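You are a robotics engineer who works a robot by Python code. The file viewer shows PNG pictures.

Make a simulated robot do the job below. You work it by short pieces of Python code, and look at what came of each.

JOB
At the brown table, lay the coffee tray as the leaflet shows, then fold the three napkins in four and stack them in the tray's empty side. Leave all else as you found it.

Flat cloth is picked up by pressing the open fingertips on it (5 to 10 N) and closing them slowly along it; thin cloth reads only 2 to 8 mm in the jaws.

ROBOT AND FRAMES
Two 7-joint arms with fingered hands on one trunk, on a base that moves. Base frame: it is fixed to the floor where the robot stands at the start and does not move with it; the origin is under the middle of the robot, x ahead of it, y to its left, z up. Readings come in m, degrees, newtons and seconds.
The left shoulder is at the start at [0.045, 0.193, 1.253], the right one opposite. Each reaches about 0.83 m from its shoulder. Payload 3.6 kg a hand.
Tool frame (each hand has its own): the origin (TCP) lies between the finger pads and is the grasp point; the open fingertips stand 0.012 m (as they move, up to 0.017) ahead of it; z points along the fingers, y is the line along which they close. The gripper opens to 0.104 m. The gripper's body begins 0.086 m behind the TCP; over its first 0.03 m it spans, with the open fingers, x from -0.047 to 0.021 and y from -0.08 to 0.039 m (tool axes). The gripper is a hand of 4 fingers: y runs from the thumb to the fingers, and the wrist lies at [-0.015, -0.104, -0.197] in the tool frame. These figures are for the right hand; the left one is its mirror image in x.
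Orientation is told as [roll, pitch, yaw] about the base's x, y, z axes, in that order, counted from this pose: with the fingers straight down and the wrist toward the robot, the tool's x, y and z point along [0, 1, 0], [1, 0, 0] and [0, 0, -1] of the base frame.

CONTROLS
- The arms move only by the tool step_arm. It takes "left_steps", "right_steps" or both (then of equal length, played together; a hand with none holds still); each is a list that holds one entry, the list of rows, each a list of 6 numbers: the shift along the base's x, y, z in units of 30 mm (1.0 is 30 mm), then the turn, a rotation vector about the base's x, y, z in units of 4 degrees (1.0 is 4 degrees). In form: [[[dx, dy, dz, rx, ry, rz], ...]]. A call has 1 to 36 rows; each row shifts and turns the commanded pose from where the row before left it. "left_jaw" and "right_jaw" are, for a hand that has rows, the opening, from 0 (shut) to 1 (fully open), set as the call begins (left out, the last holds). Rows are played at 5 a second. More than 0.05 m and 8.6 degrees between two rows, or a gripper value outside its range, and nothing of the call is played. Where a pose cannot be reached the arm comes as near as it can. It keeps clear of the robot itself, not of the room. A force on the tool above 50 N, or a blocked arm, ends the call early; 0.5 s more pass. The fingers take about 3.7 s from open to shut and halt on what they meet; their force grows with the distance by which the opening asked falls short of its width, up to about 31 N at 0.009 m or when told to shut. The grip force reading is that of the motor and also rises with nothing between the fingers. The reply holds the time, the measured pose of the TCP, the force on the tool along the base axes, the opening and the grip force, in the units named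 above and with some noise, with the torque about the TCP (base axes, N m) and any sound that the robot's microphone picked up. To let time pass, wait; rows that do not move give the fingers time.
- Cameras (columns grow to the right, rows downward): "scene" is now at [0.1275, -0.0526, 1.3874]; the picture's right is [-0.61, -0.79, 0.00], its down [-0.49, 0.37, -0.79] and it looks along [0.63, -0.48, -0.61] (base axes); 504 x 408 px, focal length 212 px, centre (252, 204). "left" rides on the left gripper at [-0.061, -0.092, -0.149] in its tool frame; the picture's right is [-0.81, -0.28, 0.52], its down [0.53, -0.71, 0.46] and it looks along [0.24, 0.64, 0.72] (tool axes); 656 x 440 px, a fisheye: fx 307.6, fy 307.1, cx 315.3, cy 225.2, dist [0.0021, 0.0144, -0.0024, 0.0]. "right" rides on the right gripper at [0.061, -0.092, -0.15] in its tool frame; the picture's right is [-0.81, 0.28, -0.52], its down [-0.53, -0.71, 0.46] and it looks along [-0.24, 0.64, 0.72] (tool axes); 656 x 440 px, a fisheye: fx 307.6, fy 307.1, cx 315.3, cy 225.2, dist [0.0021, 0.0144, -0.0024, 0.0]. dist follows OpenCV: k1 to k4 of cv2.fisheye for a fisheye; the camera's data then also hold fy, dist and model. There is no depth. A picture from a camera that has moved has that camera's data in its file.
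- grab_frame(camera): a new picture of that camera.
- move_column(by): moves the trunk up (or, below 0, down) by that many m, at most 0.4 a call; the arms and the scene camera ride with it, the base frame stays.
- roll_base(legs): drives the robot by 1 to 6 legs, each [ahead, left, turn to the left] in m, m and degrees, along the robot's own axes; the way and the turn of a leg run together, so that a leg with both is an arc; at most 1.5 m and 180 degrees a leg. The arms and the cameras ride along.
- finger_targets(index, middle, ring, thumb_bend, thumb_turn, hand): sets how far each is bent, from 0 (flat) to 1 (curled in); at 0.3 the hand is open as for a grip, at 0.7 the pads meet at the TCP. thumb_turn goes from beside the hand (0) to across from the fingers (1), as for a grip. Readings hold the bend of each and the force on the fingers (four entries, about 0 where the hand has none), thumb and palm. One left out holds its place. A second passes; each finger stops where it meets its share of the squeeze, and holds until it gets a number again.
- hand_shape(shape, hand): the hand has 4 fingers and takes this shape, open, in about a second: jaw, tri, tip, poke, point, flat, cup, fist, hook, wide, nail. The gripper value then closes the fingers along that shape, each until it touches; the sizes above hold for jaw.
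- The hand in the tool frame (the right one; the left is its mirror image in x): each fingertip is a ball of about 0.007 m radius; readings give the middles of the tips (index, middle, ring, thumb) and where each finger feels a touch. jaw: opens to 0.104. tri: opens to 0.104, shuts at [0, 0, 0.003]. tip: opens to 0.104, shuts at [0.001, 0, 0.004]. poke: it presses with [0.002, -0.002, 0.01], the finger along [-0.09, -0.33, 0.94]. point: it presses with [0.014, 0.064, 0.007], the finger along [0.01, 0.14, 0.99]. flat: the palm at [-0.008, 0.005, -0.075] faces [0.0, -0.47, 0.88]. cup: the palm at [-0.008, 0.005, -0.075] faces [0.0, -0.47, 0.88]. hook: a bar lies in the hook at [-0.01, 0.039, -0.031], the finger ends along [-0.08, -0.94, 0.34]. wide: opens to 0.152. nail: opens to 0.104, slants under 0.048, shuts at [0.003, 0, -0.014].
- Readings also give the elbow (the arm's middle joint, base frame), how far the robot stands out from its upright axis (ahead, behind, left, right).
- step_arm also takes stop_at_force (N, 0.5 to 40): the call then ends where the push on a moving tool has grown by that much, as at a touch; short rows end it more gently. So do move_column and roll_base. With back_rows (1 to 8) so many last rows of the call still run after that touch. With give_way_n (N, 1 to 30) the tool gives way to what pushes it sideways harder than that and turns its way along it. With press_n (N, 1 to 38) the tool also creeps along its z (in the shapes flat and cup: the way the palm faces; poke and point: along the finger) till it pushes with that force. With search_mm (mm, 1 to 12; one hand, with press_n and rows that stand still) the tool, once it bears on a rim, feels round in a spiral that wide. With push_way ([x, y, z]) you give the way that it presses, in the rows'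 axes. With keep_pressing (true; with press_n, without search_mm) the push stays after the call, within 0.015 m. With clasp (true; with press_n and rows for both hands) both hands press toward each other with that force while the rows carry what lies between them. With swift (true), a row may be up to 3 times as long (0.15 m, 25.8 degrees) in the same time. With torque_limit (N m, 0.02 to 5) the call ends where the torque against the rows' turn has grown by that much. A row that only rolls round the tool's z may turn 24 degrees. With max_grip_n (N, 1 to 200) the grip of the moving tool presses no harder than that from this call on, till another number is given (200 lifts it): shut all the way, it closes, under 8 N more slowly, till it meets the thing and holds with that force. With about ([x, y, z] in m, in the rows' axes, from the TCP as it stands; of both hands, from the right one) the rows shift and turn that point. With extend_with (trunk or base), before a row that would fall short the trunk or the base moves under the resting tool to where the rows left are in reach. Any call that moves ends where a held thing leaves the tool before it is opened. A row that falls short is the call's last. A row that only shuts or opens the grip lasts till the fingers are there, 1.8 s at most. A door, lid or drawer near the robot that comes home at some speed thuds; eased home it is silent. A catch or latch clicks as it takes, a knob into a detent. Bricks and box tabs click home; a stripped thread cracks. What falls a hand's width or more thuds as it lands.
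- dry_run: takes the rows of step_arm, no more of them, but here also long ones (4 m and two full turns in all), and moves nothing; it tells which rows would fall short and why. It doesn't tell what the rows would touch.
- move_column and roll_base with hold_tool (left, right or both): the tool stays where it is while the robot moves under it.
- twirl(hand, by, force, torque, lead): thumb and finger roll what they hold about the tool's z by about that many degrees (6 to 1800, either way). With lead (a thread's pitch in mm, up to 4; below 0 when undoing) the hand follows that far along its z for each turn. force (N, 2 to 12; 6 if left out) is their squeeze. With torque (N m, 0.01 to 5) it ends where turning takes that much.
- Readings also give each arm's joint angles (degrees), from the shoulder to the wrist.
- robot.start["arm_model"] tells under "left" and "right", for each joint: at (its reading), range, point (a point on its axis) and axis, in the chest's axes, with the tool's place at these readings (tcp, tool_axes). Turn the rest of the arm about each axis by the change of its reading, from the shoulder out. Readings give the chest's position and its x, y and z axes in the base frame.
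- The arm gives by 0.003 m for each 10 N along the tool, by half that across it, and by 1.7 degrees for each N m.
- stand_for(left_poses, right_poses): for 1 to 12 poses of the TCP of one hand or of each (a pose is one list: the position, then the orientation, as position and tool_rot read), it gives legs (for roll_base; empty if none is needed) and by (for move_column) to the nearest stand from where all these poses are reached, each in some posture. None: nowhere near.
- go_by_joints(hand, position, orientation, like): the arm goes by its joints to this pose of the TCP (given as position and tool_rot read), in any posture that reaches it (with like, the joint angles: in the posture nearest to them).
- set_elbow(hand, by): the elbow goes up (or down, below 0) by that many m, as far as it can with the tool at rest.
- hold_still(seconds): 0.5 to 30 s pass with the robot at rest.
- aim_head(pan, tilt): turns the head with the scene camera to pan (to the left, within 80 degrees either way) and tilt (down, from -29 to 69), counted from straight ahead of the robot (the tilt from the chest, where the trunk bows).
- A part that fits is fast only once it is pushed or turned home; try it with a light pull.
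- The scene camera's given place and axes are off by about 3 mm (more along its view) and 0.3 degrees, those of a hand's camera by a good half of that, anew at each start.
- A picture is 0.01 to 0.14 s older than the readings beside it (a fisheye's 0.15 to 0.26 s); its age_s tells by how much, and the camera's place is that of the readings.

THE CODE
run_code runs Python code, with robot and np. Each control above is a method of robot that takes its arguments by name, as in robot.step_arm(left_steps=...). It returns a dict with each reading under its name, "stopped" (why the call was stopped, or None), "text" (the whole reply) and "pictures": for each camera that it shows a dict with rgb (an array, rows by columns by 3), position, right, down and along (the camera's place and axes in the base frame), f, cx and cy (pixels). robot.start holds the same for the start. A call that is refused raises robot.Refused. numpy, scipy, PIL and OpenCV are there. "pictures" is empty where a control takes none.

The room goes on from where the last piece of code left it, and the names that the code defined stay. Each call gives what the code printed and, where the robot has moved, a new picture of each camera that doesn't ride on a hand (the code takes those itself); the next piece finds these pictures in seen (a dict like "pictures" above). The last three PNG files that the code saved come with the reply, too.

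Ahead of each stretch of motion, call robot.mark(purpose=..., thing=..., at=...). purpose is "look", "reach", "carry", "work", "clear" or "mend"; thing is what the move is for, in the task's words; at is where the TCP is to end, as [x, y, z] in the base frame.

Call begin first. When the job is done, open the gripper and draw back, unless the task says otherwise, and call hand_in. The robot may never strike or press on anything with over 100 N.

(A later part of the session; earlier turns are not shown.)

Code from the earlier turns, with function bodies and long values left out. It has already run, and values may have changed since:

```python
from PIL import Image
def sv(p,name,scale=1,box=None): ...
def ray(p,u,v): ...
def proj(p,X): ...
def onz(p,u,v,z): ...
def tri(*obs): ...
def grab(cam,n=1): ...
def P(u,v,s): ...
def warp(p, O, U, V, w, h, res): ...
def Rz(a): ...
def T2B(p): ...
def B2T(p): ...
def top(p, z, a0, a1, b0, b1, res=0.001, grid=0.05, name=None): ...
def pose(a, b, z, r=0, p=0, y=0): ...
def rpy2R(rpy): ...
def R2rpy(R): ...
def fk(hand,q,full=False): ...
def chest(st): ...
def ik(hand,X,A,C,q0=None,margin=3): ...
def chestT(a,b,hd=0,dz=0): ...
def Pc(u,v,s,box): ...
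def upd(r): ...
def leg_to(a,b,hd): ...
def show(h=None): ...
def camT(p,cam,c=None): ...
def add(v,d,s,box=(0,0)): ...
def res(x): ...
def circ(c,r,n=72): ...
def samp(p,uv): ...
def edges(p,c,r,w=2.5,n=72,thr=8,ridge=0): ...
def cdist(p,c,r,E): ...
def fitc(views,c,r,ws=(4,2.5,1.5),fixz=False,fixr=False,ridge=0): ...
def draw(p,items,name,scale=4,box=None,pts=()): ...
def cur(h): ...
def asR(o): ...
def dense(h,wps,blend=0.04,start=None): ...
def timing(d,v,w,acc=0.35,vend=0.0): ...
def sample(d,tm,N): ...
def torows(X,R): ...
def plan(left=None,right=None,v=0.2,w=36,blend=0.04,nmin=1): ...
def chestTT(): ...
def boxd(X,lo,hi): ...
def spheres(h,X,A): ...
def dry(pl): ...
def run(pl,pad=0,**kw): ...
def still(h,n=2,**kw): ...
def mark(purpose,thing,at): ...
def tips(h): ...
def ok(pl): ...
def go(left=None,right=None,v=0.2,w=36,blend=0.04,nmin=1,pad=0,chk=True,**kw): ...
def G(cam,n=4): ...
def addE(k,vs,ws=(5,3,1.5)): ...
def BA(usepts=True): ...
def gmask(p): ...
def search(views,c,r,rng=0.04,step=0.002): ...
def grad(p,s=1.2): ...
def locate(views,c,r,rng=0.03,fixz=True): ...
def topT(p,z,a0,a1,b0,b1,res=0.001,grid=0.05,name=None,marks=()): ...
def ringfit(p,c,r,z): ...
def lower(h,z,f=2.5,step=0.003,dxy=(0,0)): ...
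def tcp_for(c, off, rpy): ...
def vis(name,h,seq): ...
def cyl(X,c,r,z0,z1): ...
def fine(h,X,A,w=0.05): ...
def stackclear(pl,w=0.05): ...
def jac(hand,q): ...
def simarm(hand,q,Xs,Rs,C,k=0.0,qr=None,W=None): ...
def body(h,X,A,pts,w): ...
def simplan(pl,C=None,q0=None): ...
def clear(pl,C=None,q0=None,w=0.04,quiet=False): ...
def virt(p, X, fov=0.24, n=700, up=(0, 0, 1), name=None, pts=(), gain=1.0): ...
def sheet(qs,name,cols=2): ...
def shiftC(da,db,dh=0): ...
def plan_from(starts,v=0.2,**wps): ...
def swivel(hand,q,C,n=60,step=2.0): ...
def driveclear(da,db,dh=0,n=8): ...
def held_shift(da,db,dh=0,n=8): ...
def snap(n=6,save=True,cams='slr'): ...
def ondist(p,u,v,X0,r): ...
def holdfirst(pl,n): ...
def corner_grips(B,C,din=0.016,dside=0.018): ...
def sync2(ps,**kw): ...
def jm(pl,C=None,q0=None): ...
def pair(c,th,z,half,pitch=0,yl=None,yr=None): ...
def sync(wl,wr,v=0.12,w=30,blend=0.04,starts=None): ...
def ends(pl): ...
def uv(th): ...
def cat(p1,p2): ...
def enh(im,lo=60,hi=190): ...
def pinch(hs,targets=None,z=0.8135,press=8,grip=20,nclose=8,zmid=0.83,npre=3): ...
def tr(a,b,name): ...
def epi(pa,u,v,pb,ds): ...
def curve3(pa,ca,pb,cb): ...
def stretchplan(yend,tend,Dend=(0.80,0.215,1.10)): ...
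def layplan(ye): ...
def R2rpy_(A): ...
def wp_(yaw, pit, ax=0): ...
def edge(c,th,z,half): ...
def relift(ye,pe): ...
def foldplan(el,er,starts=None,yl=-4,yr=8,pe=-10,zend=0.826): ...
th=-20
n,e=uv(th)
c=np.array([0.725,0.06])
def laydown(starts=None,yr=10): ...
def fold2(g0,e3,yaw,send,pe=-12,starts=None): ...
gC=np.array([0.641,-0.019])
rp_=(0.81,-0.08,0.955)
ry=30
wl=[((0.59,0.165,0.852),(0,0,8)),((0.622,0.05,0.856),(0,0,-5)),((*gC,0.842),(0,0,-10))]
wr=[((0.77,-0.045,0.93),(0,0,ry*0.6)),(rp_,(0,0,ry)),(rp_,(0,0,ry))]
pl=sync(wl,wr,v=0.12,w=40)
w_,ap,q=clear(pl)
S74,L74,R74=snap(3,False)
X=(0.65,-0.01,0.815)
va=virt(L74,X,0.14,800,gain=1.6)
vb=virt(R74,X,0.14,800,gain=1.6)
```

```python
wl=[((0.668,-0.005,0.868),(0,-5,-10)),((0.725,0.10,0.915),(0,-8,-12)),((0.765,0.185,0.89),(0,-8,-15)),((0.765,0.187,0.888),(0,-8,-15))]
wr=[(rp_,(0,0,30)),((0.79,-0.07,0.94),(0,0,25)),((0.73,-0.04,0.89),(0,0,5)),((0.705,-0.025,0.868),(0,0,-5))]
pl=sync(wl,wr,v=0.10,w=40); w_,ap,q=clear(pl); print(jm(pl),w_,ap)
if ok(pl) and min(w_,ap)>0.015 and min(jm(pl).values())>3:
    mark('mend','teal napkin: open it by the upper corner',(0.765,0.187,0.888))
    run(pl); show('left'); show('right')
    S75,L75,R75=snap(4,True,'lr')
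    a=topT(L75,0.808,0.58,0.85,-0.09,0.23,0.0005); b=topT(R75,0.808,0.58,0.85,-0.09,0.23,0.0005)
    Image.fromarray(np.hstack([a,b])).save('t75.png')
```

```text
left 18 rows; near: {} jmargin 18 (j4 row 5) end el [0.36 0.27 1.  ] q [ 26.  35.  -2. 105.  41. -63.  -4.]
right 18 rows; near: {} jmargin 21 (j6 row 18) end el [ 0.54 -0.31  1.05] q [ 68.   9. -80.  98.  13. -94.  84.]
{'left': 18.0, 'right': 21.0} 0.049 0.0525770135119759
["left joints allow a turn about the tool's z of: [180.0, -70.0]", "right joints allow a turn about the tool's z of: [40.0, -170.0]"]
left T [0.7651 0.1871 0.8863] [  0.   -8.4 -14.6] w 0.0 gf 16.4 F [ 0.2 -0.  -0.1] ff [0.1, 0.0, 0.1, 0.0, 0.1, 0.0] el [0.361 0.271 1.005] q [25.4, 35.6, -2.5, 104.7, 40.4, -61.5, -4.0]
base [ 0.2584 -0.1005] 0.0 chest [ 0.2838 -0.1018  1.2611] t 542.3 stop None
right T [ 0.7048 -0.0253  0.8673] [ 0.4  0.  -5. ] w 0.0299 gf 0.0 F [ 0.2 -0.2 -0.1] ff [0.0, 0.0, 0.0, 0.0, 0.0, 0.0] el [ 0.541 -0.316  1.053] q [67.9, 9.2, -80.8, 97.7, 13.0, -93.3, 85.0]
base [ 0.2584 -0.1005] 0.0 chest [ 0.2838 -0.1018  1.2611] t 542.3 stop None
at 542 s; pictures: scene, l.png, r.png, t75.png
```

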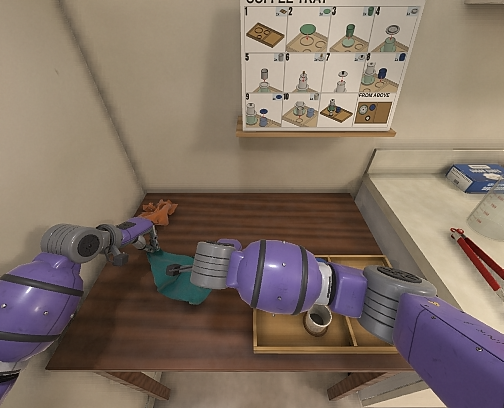

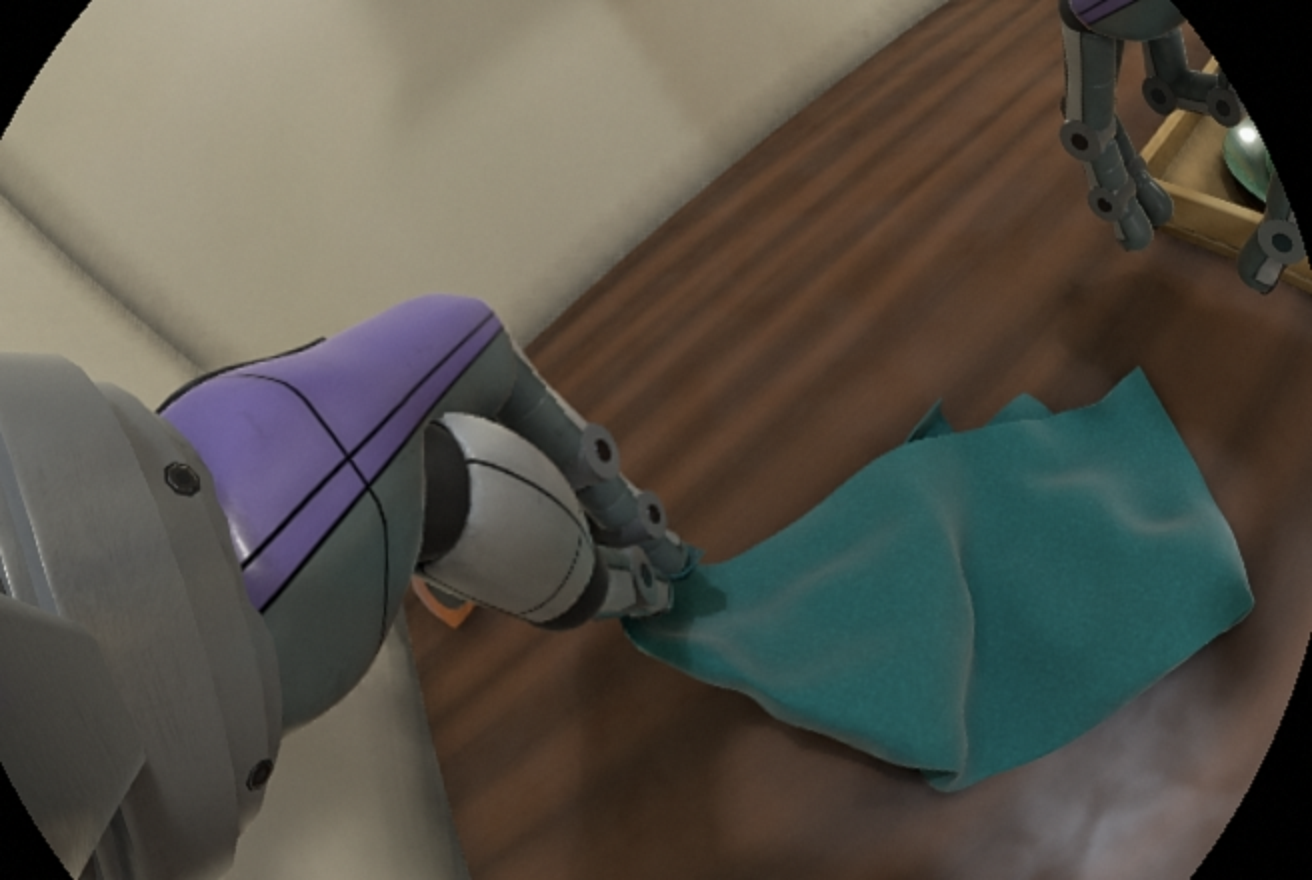

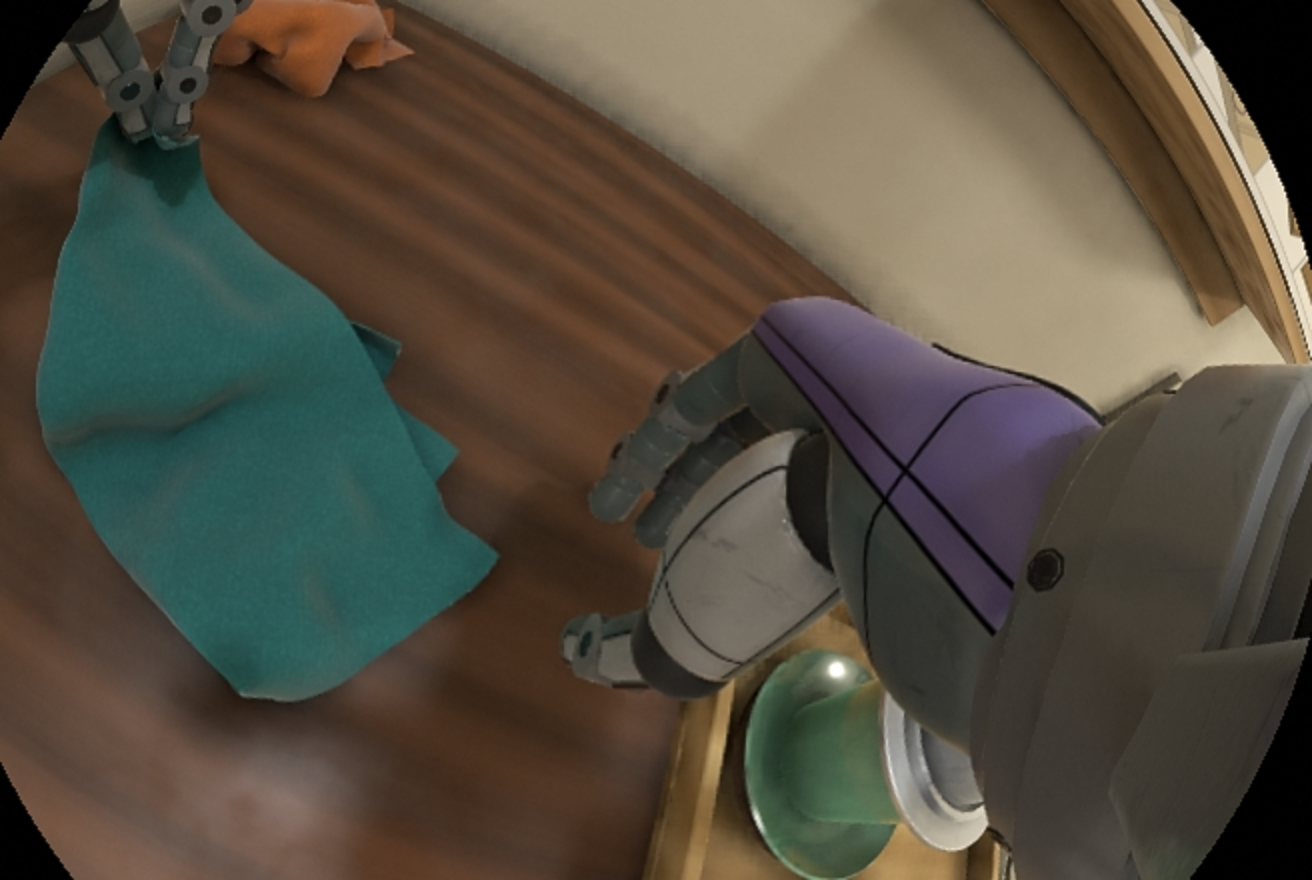

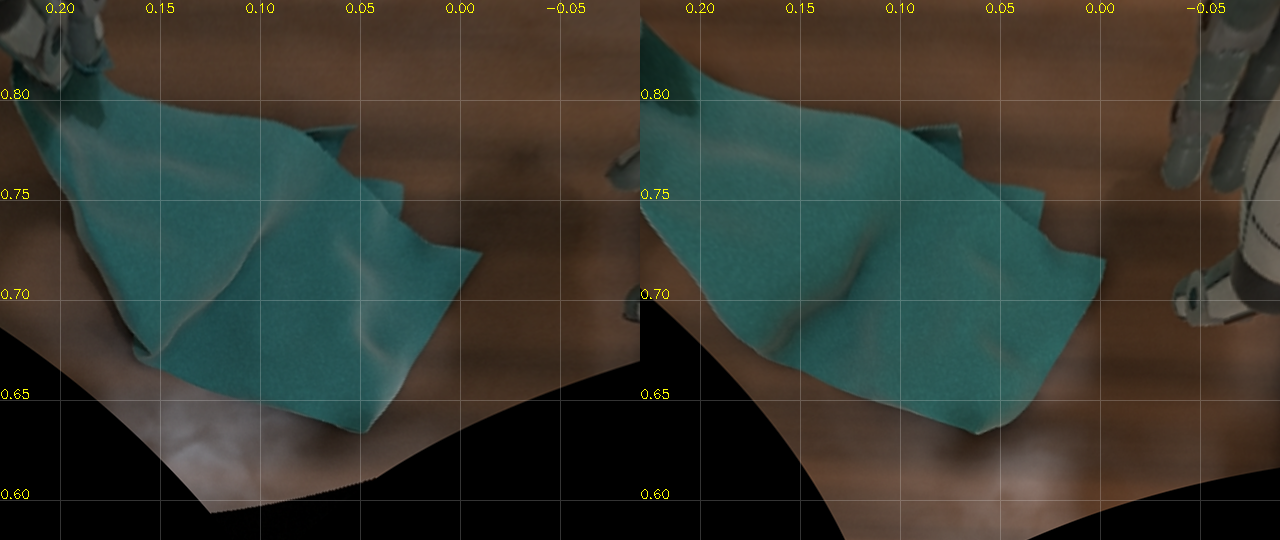

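```python
X_,r=tri((L75,1140/2,367/2),(R75,498/2,557/2)); print(X_.round(4),r)
nn,ee=uv(-25); g=X_[:2]-nn*0.016+ee*0.0155; print(g)
for yw in (-20,-12):
    pl=sync(None,[((*g,0.836),(0,0,yw)),((*g,0.8145),(0,0,yw))],v=0.06,blend=0.015); w_,ap,q=clear(pl); print(yw,w_,ap)
    if ap>0.015: break
if ap>0.012 and ok(pl):
    mark('mend','teal napkin: lower free corner',(*g,0.812))
    run(pl,right_jaw=0.28); still('right',2,press_n=6.5); print(tips('right').round(3))
    still('right',8,press_n=6.5,max_grip_n=16,right_jaw=0); show('right')
    S76,L76,R76=snap(3,True,'lr')
```

```text
[ 0.7157 -0.0009  0.8194] [0.0019, 0.0019]
[0.7078 0.0199]
right 8 rows; near: {} jmargin 17 (j2 row 8) end el [ 0.52 -0.23  1.04] q [ 64.  -6. -82.  75.   7. -93.  97.]
arms apart 0.001 (5, 'hand', 'hand')
-20 0.05 0.0008069344810357204
right 8 rows; near: {} jmargin 20 (j2 row 8) end el [ 0.53 -0.25  1.04] q [ 65.  -3. -83.  78.   8. -89.  92.]
arms apart 0.01 (5, 'hand', 'hand')
-12 0.05 0.00952590510260667
at 542 s; pictures: none, as the robot has not moved
```

```python
yw=-12
pl=sync([((0.768,0.193,0.886),(0,-8,-22)),((0.768,0.195,0.885),(0,-8,-24))],[((*g,0.836),(0,0,yw)),((*g,0.8145),(0,0,yw))],v=0.06,blend=0.015); w_,ap,q=clear(pl); print(yw,w_,ap)
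if ap>0.015 and w_>0.012 and ok(pl):
    mark('mend','teal napkin: lower free corner',(*g,0.812))
    run(pl,right_jaw=0.28); still('right',2,press_n=6.5); print(tips('right').round(3))
    still('right',8,press_n=6.5,max_grip_n=16,right_jaw=0); show('right')
    S76,L76,R76=snap(3,True,'lr')
```

```text
left 8 rows; near: {'lwall': (0.033, 8, 'fore')} jmargin 39 (j4 row 0) end el [0.37 0.29 1.02] q [ 28.  39.  -4.  99.  53. -60. -17.]
right 8 rows; near: {} jmargin 20 (j2 row 8) end el [ 0.53 -0.25  1.04] q [ 65.  -3. -83.  78.   8. -89.  92.]
arms apart 0.028 (5, 'hand', 'hand')
-12 0.033 0.02788600749731172
["left joints allow a turn about the tool's z of: [160.0, -70.0]", "right joints allow a turn about the tool's z of: [50.0, -80.0]"]
['left_mean force: [0.23, -0.13, -0.22]', 'right_mean force: [0.11, -0.43, 2.81]', "right joints allow a turn about the tool's z of: [50.0, -80.0]"] None
[[ 0.731  0.024  0.809]
 [ 0.727  0.007  0.808]
 [ 0.696 -0.002  0.869]
 [ 0.685  0.025  0.81 ]]
['left_mean force: [0.19, -0.1, -0.25]', 'right_mean force: [-0.39, 0.46, 6.06]', "right joints allow a turn about the tool's z of: [50.0, -80.0]"] None
right T [0.7077 0.0212 0.8124] [ -0.1   0.2 -11.8] w 0.0 gf 15.8 F [-1.   0.   7.2] ff [0.1, 0.1, 0.0, 0.0, 0.3, 0.1] el [ 0.535 -0.25   1.048] q [66.9, -2.8, -86.3, 77.6, 11.1, -88.4, 93.9]
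base [ 0.2584 -0.1005] 0.0 chest [ 0.2835 -0.1018  1.2611] t 548.4 stop None
at 548 s; pictures: scene, l.png, r.png
```

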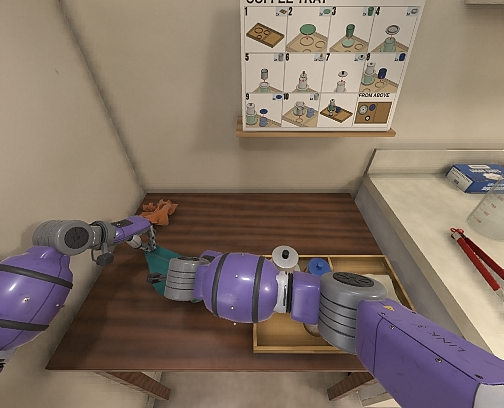

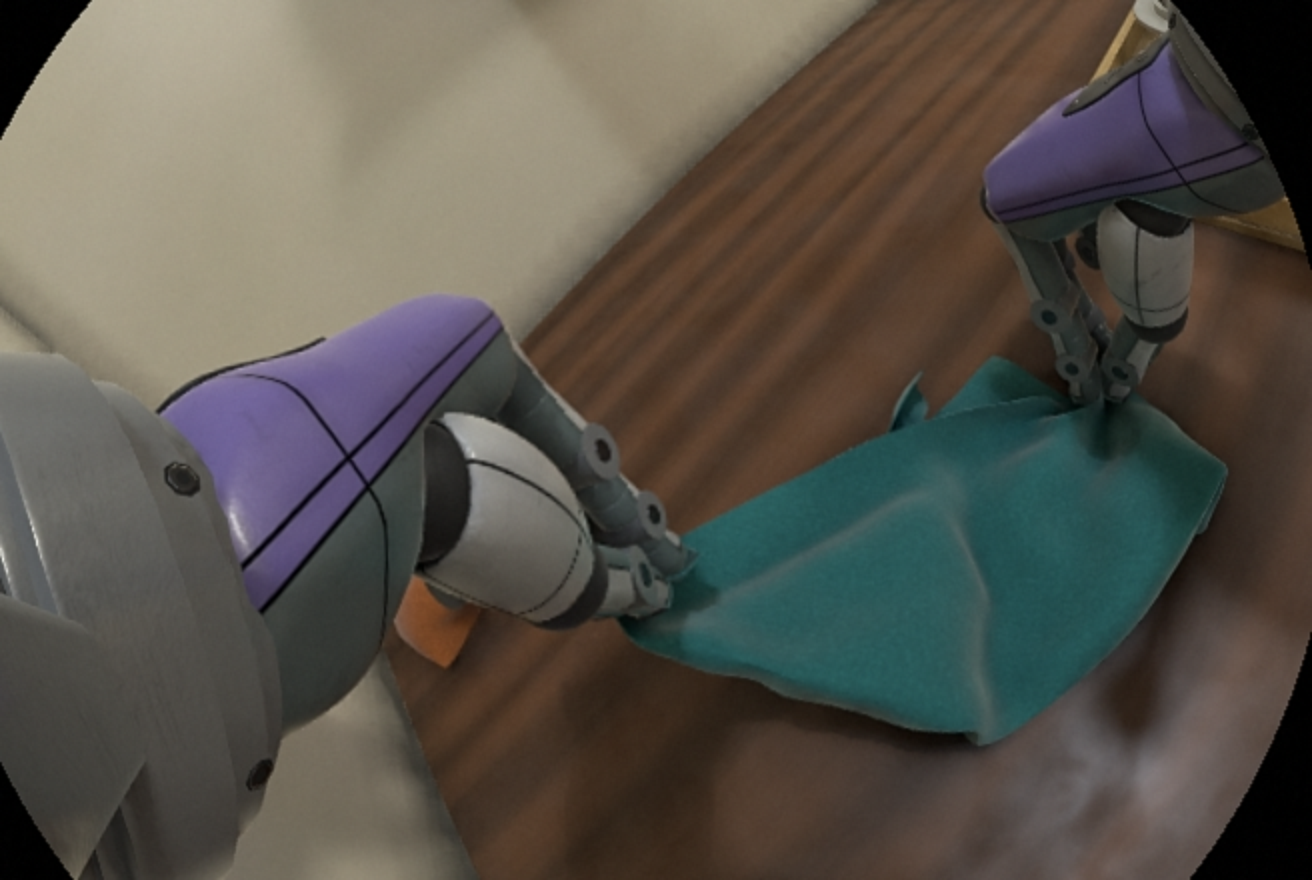

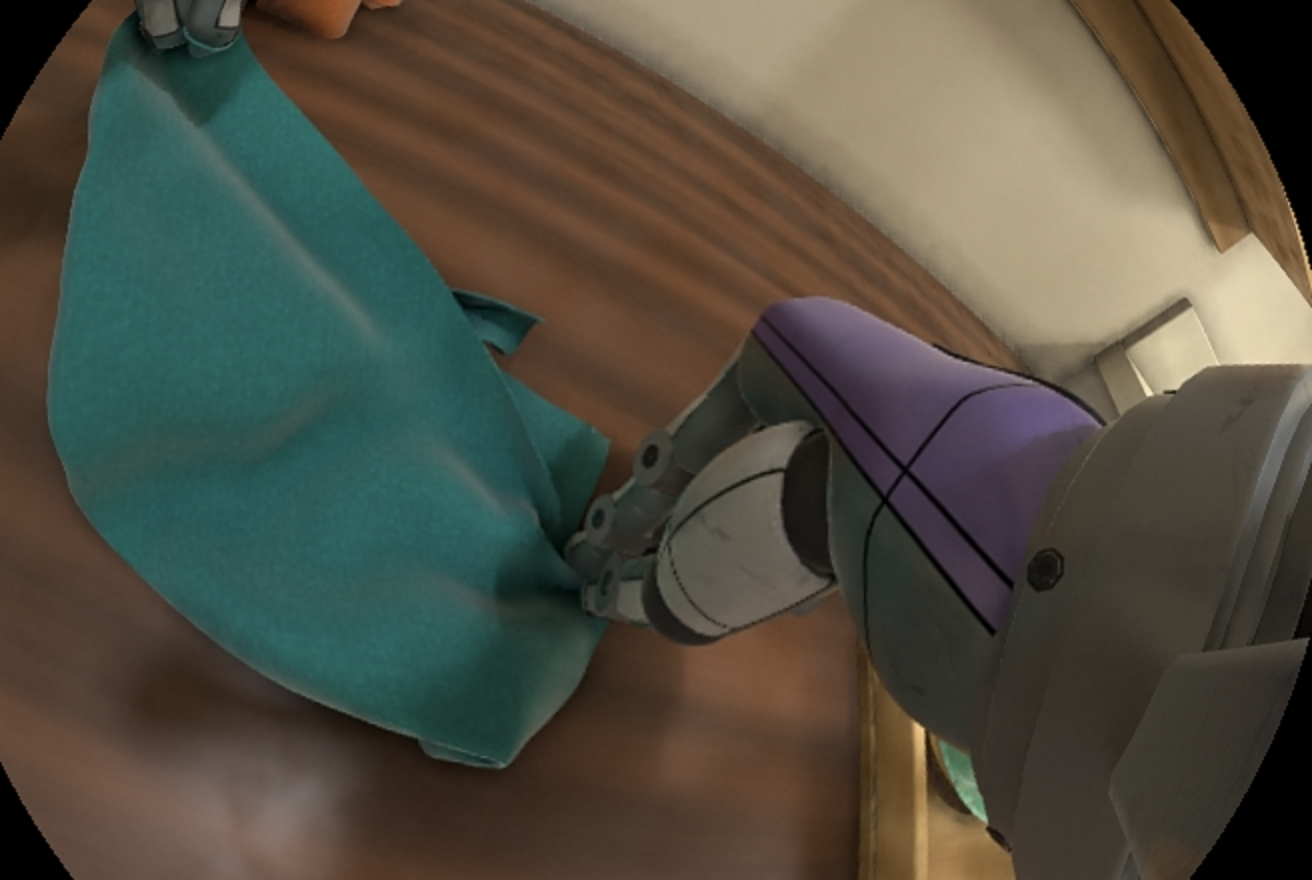

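```python
half=0.100
wl=[((0.77,0.19,0.92),(0,-15,-20)),pair((0.745,0.08),-20,0.99,half,-28,-14,0)[0],pair(c+n*0.02,th,1.075,half,-45,-8,5)[0]]
wr=[((0.708,0.012,0.885),(0,-10,-6)),pair((0.745,0.08),-20,0.99,half,-28,-14,0)[1],pair(c+n*0.02,th,1.075,half,-45,-8,5)[1]]
pl=sync(wl,wr,v=0.11); w_,ap,q=clear(pl); d=np.linalg.norm(pl['left'][0]-pl['right'][0],axis=1); print(d.round(3),jm(pl))
if ap>0.012 and w_>0.012 and ok(pl):
    mark('mend','teal napkin: hang it open',pl['right'][0][-1])
    run(pl,pad=4); show('left'); show('right')
    S77,L77,R77=snap(3,True)
```

```text
left 14 rows; near: {'lwall': (0.033, 2, 'fore')} jmargin 14 (j4 row 14) end el [0.34 0.22 0.97] q [ 20.  23.  10. 130.  28. -49.   3.]
right 14 rows; near: {} jmargin 6 (j6 row 14) end el [ 0.59 -0.35  1.14] q [  88.   15.  -98.  128.  -16. -109.   90.]
arms apart 0.037 (3, 'hand', 'hand')
[0.198 0.197 0.195 0.193 0.192 0.193 0.194 0.196 0.198 0.199 0.2   0.2   0.2   0.2   0.2  ] {'left': 14.0, 'right': 6.0}
['left_mean force: [0.17, 0.04, -0.03]', 'right_mean force: [0.21, -0.44, -0.36]', "left joints allow a turn about the tool's z of: [280.0, -40.0]", "right joints allow a turn about the tool's z of: [70.0, -120.0]"]
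left T [0.7782 0.1468 1.0751] [  0.1 -45.1  -8.3] w 0.0 gf 16.3 F [-0.   0.3  0. ] ff [0.0, 0.1, 0.0, 0.0, 0.0, 0.1] el [0.336 0.222 0.971] q [19.8, 23.8, 9.7, 130.1, 28.1, -48.7, 2.5]
base [ 0.2584 -0.1005] 0.0 chest [ 0.2841 -0.1018  1.2609] t 552.1 stop None
right T [ 0.7093 -0.0419  1.0718] [ -0.1 -45.1   4.7] w 0.0 gf 16.4 F [ 0.5 -0.2 -0.5] ff [0.0, 0.1, 0.0, 0.0, 0.0, 0.0] el [ 0.589 -0.348  1.139] q [87.7, 15.2, -98.2, 127.9, -16.9, -109.1, 90.5]
base [ 0.2584 -0.1005] 0.0 chest [ 0.2841 -0.1018  1.2609] t 552.1 stop None
at 553 s; pictures: scene, s.png, l.png, r.png
```

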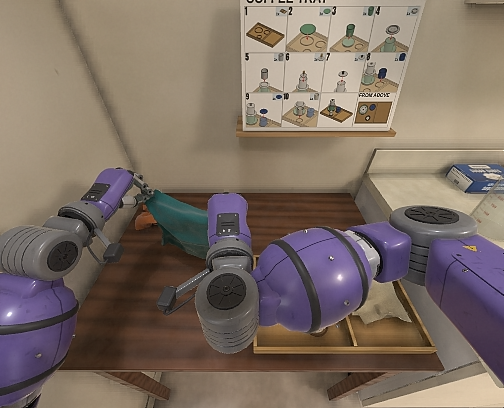

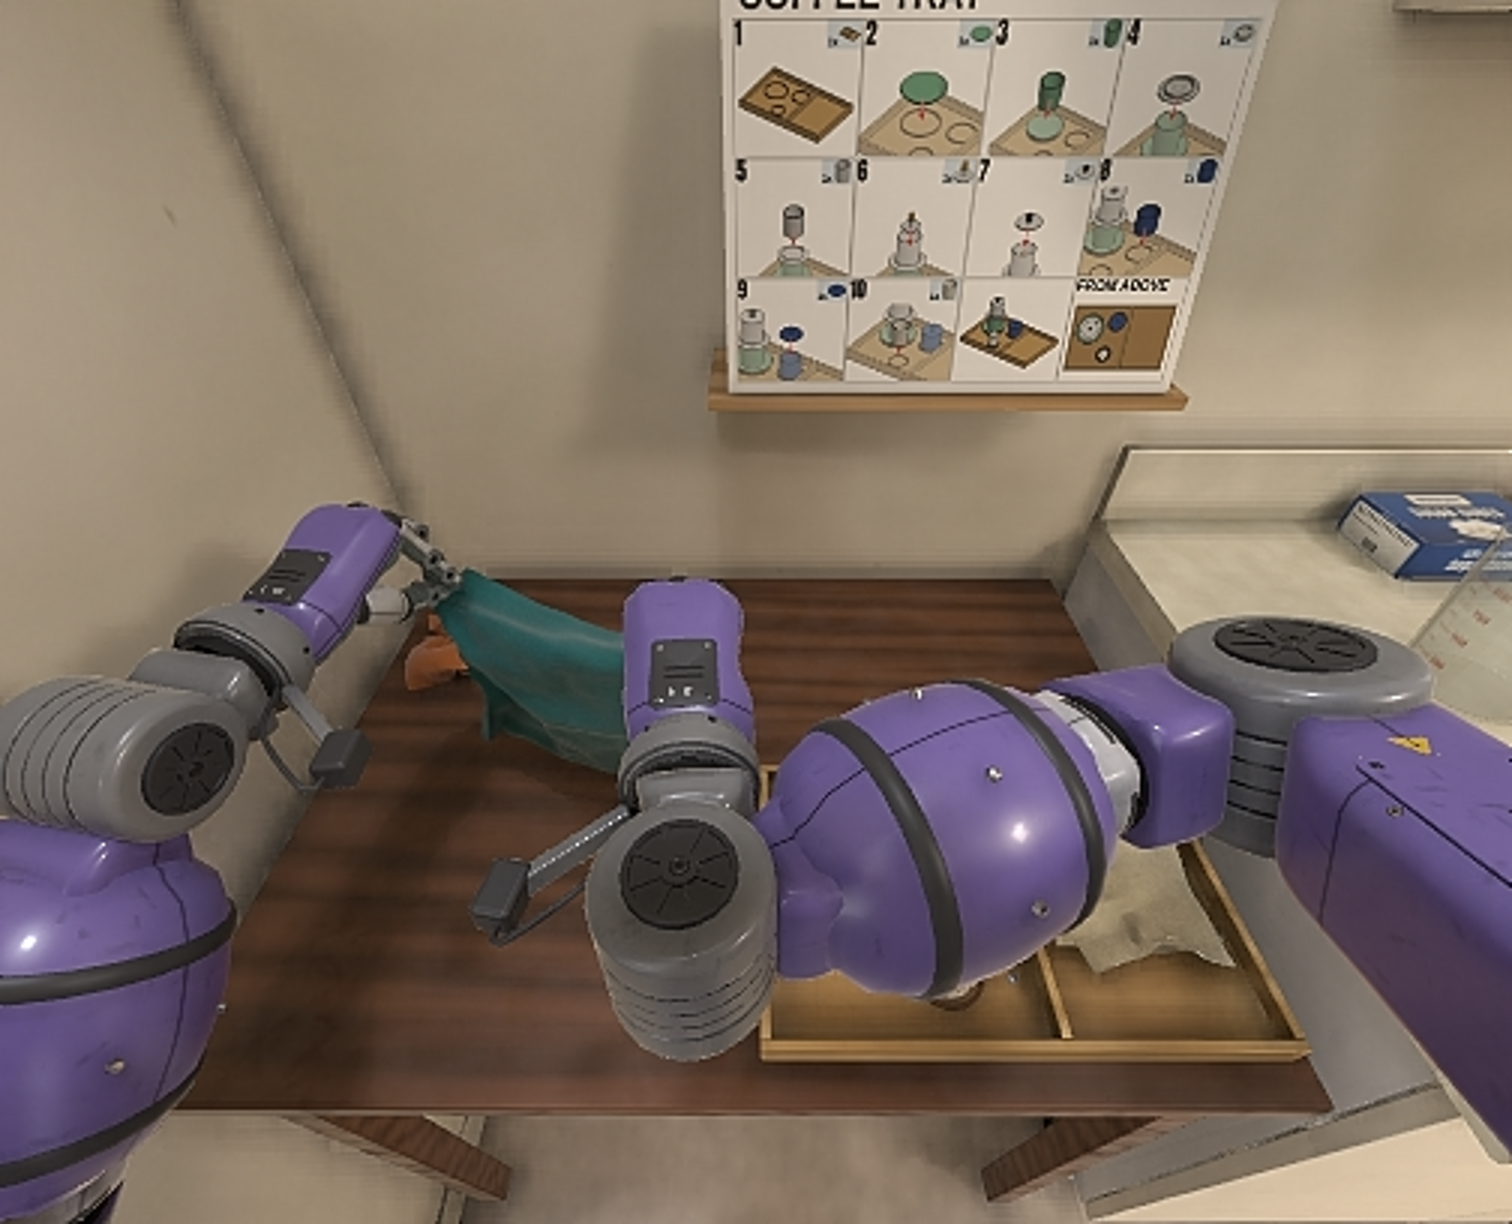

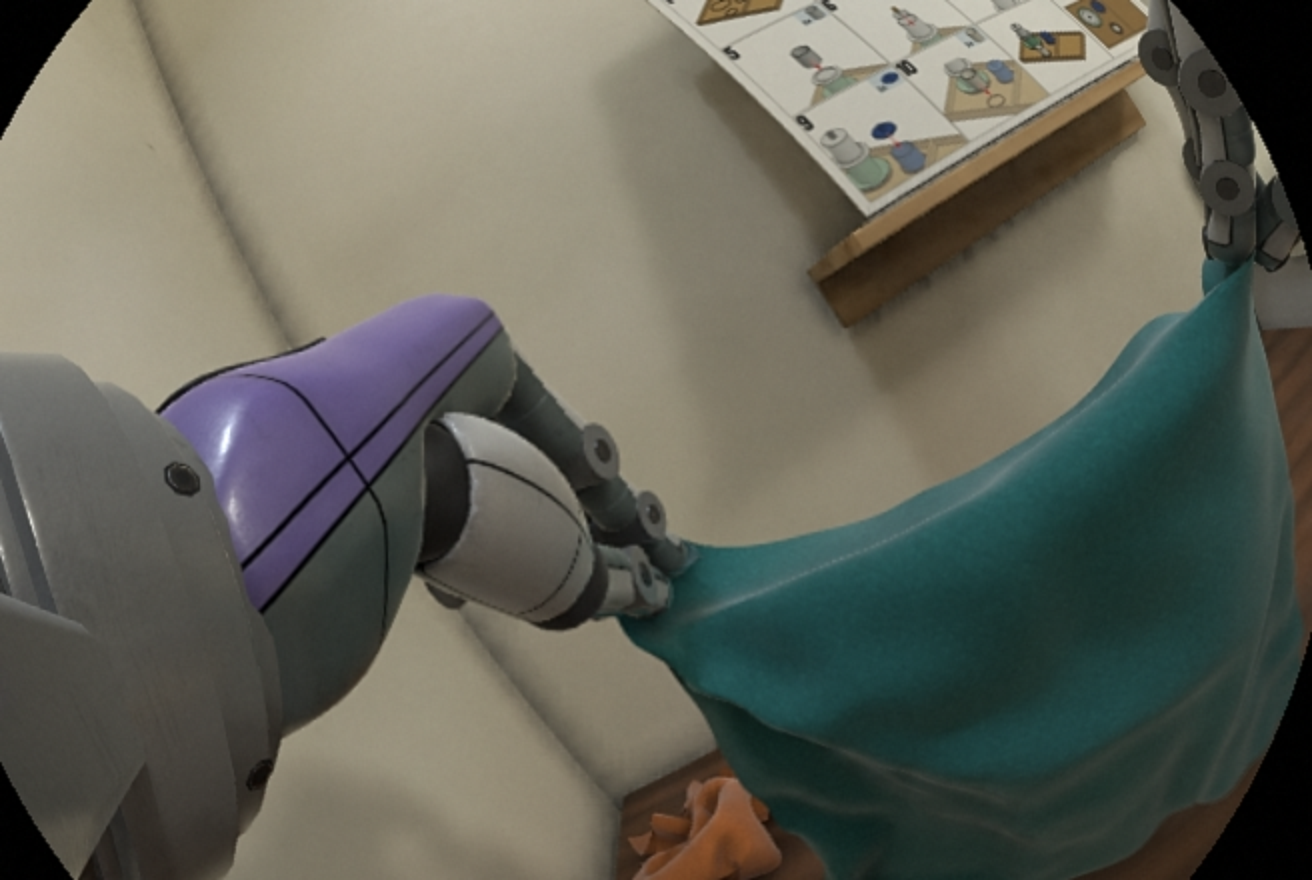

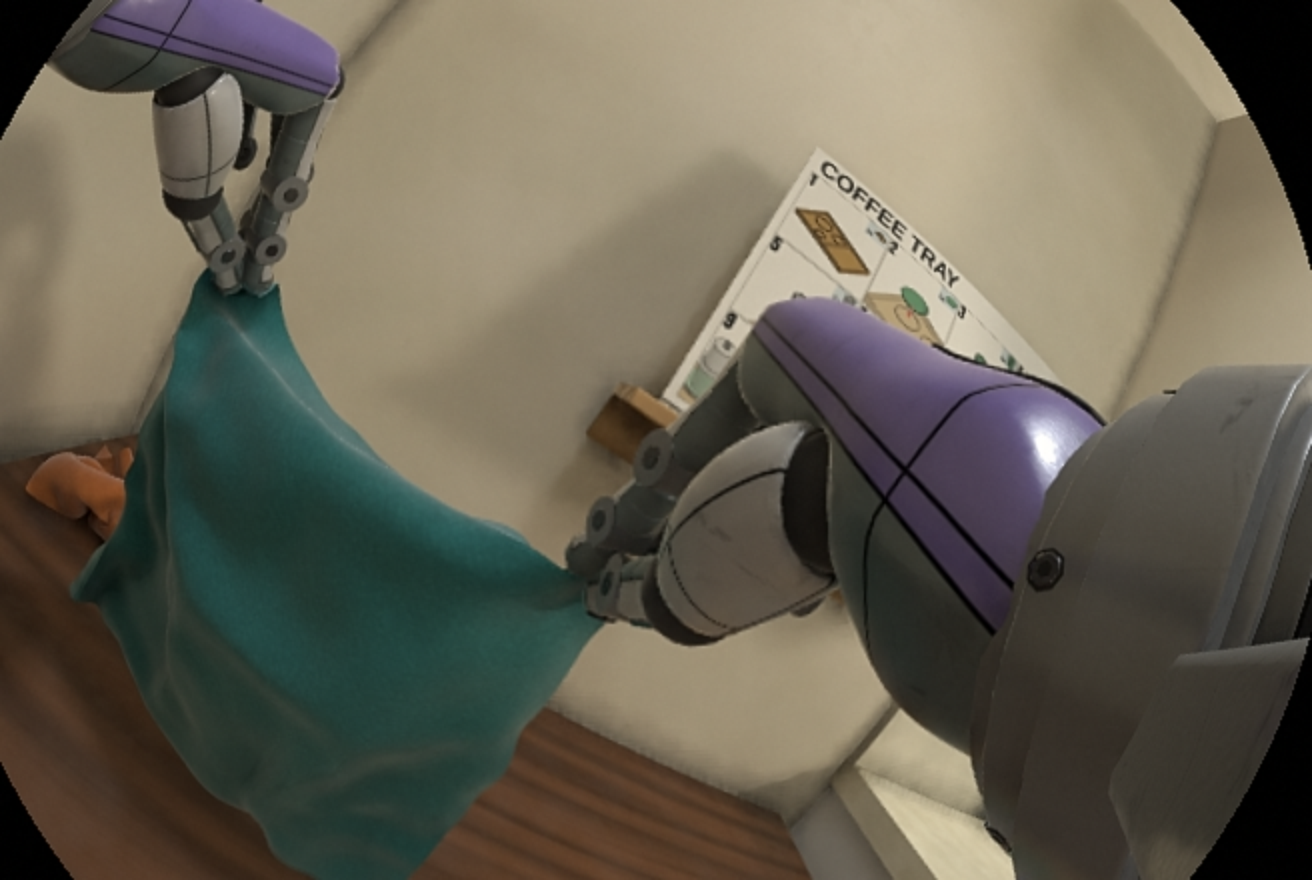

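```python
half=0.104
p2=sync2([pair(c+n*0.005,th,1.04,half,-40,-6,10), pair(c-n*0.06,th,1.0,half,-26,-5,10), pair(c-n*0.145,th,0.905,half,-6,-5,10), pair(c-n*0.125,th,0.88,half,-2,-5,6), pair(c-n*0.07,th,0.855,half,0,-8,-3)],v=0.11)
w_,ap,q=clear(p2); print(jm(p2))
if ok(p2) and min(w_,ap)>0.012:
    mark('work','teal napkin: first fold',p2['right'][0][-1])
    run(p2); show('left'); show('right')
    S78,L78,R78=snap(4,False)
    a=topT(L78,0.805,0.53,0.85,-0.12,0.25,0.0005); b=topT(R78,0.805,0.53,0.85,-0.12,0.25,0.0005)
    Image.fromarray(np.hstack([a,b])).save('t78.png')
    Image.fromarray(np.hstack([L78['rgb'],R78['rgb']])).save('lr78.png')
```

```text
left 17 rows; near: {} jmargin 8 (j4 row 7) end el [0.31 0.25 0.98] q [ 15.  30.   2. 115.  30. -72.   3.]
right 17 rows; near: {} jmargin 3 (j6 row 8) end el [ 0.53 -0.31  1.04] q [  66.    9.  -90.  108.   10. -101.   94.]
arms apart 0.039 (17, 'hand', 'hand')
{'left': 8.0, 'right': 3.0}
["left joints allow a turn about the tool's z of: [200.0, -40.0]", "right joints allow a turn about the tool's z of: [20.0, -90.0]"]
left T [0.6947 0.1815 0.8553] [ 0.   0.3 -7.7] w 0.0 gf 16.8 F [ 0.1  0.  -0.2] ff [0.0, 0.1, 0.0, 0.0, 0.0, 0.0] el [0.315 0.247 0.983] q [15.5, 29.8, 2.4, 114.6, 30.0, -72.3, 2.8]
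base [ 0.2584 -0.1005] 0.0 chest [ 0.2837 -0.1017  1.2609] t 557.6 stop None
right T [ 0.6239 -0.0145  0.8557] [ 0.  -0.1 -3.1] w 0.0 gf 16.2 F [ 0.2 -0.1  0.1] ff [0.1, 0.1, 0.0, 0.1, 0.1, 0.0] el [ 0.532 -0.313  1.042] q [66.1, 8.7, -90.2, 107.9, 10.2, -101.0, 94.2]
base [ 0.2584 -0.1005] 0.0 chest [ 0.2837 -0.1017  1.2609] t 557.6 stop None
at 558 s; pictures: scene, t78.png, lr78.png
```

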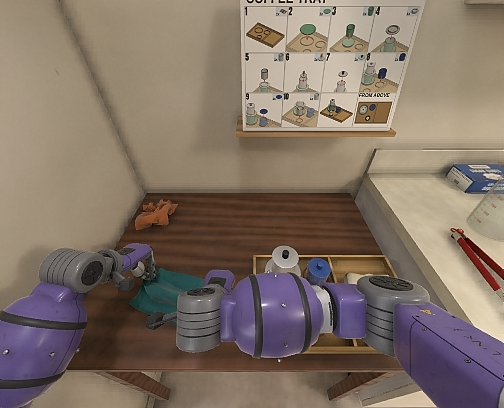

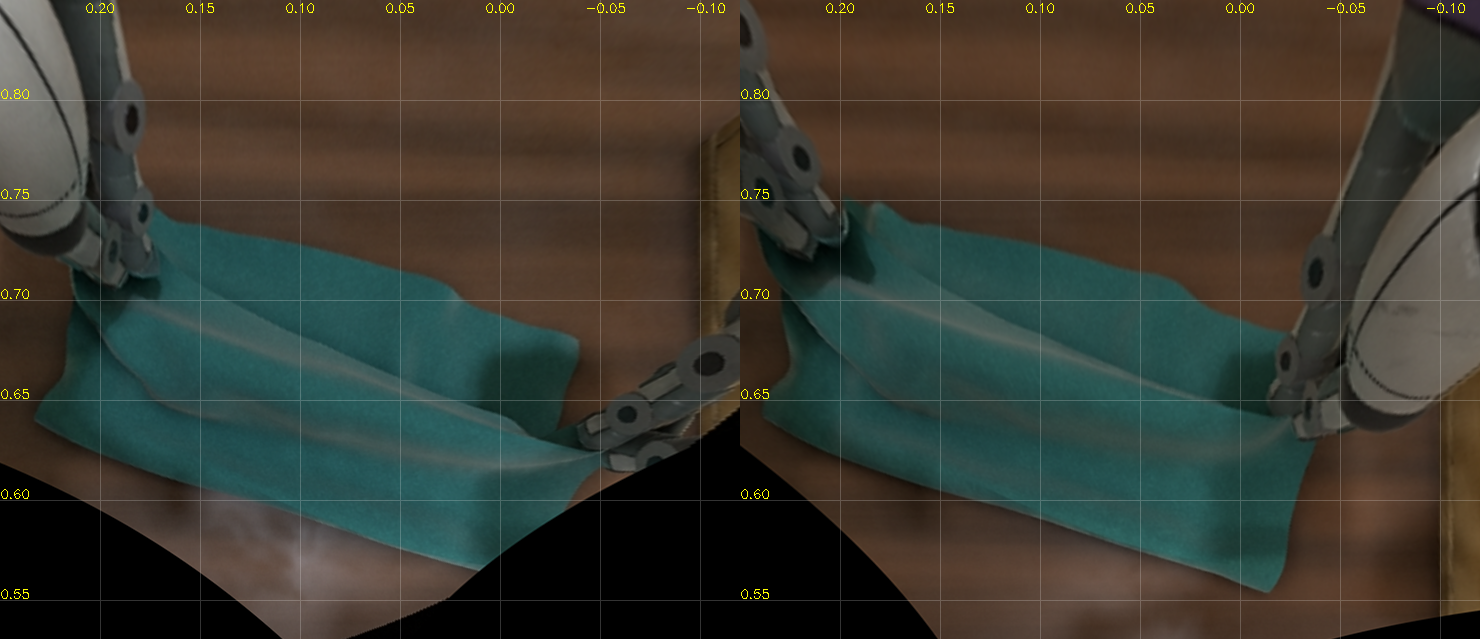

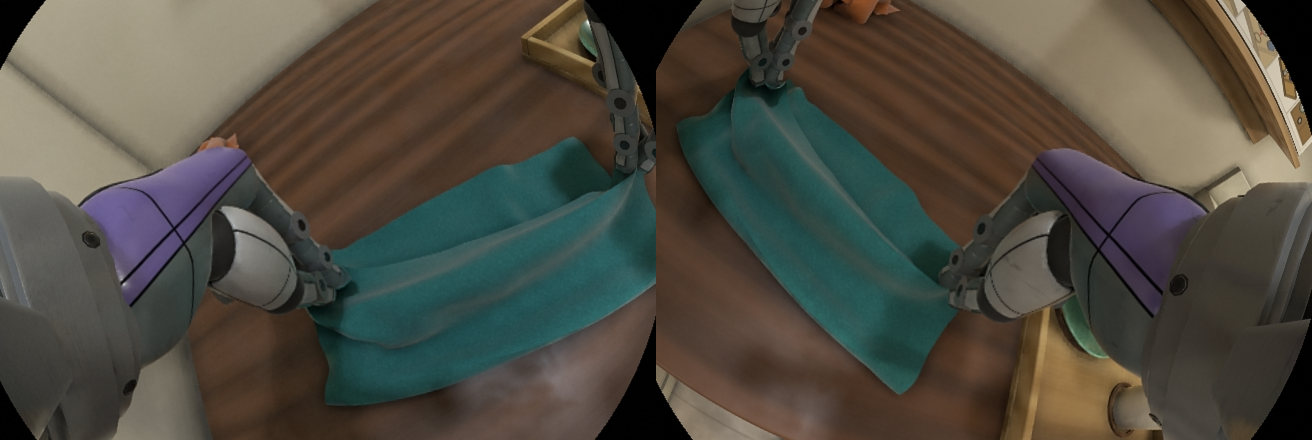

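```python
S78,L78,R78=snap(10,False)
va=virt(L78,(0.64,0.02,0.835),0.16,800,gain=1.6); vb=virt(R78,(0.69,0.15,0.835),0.16,800,gain=1.6)
Image.fromarray(np.hstack([va['show'],vb['show']])).save('v78.png')
vc=virt(S78,(0.69,0.14,0.825),0.2,800,gain=1.6); vd=virt(L77,(0.72,-0.0,1.05),0.16,800,gain=1.6)
Image.fromarray(np.hstack([vc['show'],vd['show']])).save('v78b.png')
```

```text
at 558 s; pictures: v78.png, v78b.png
```

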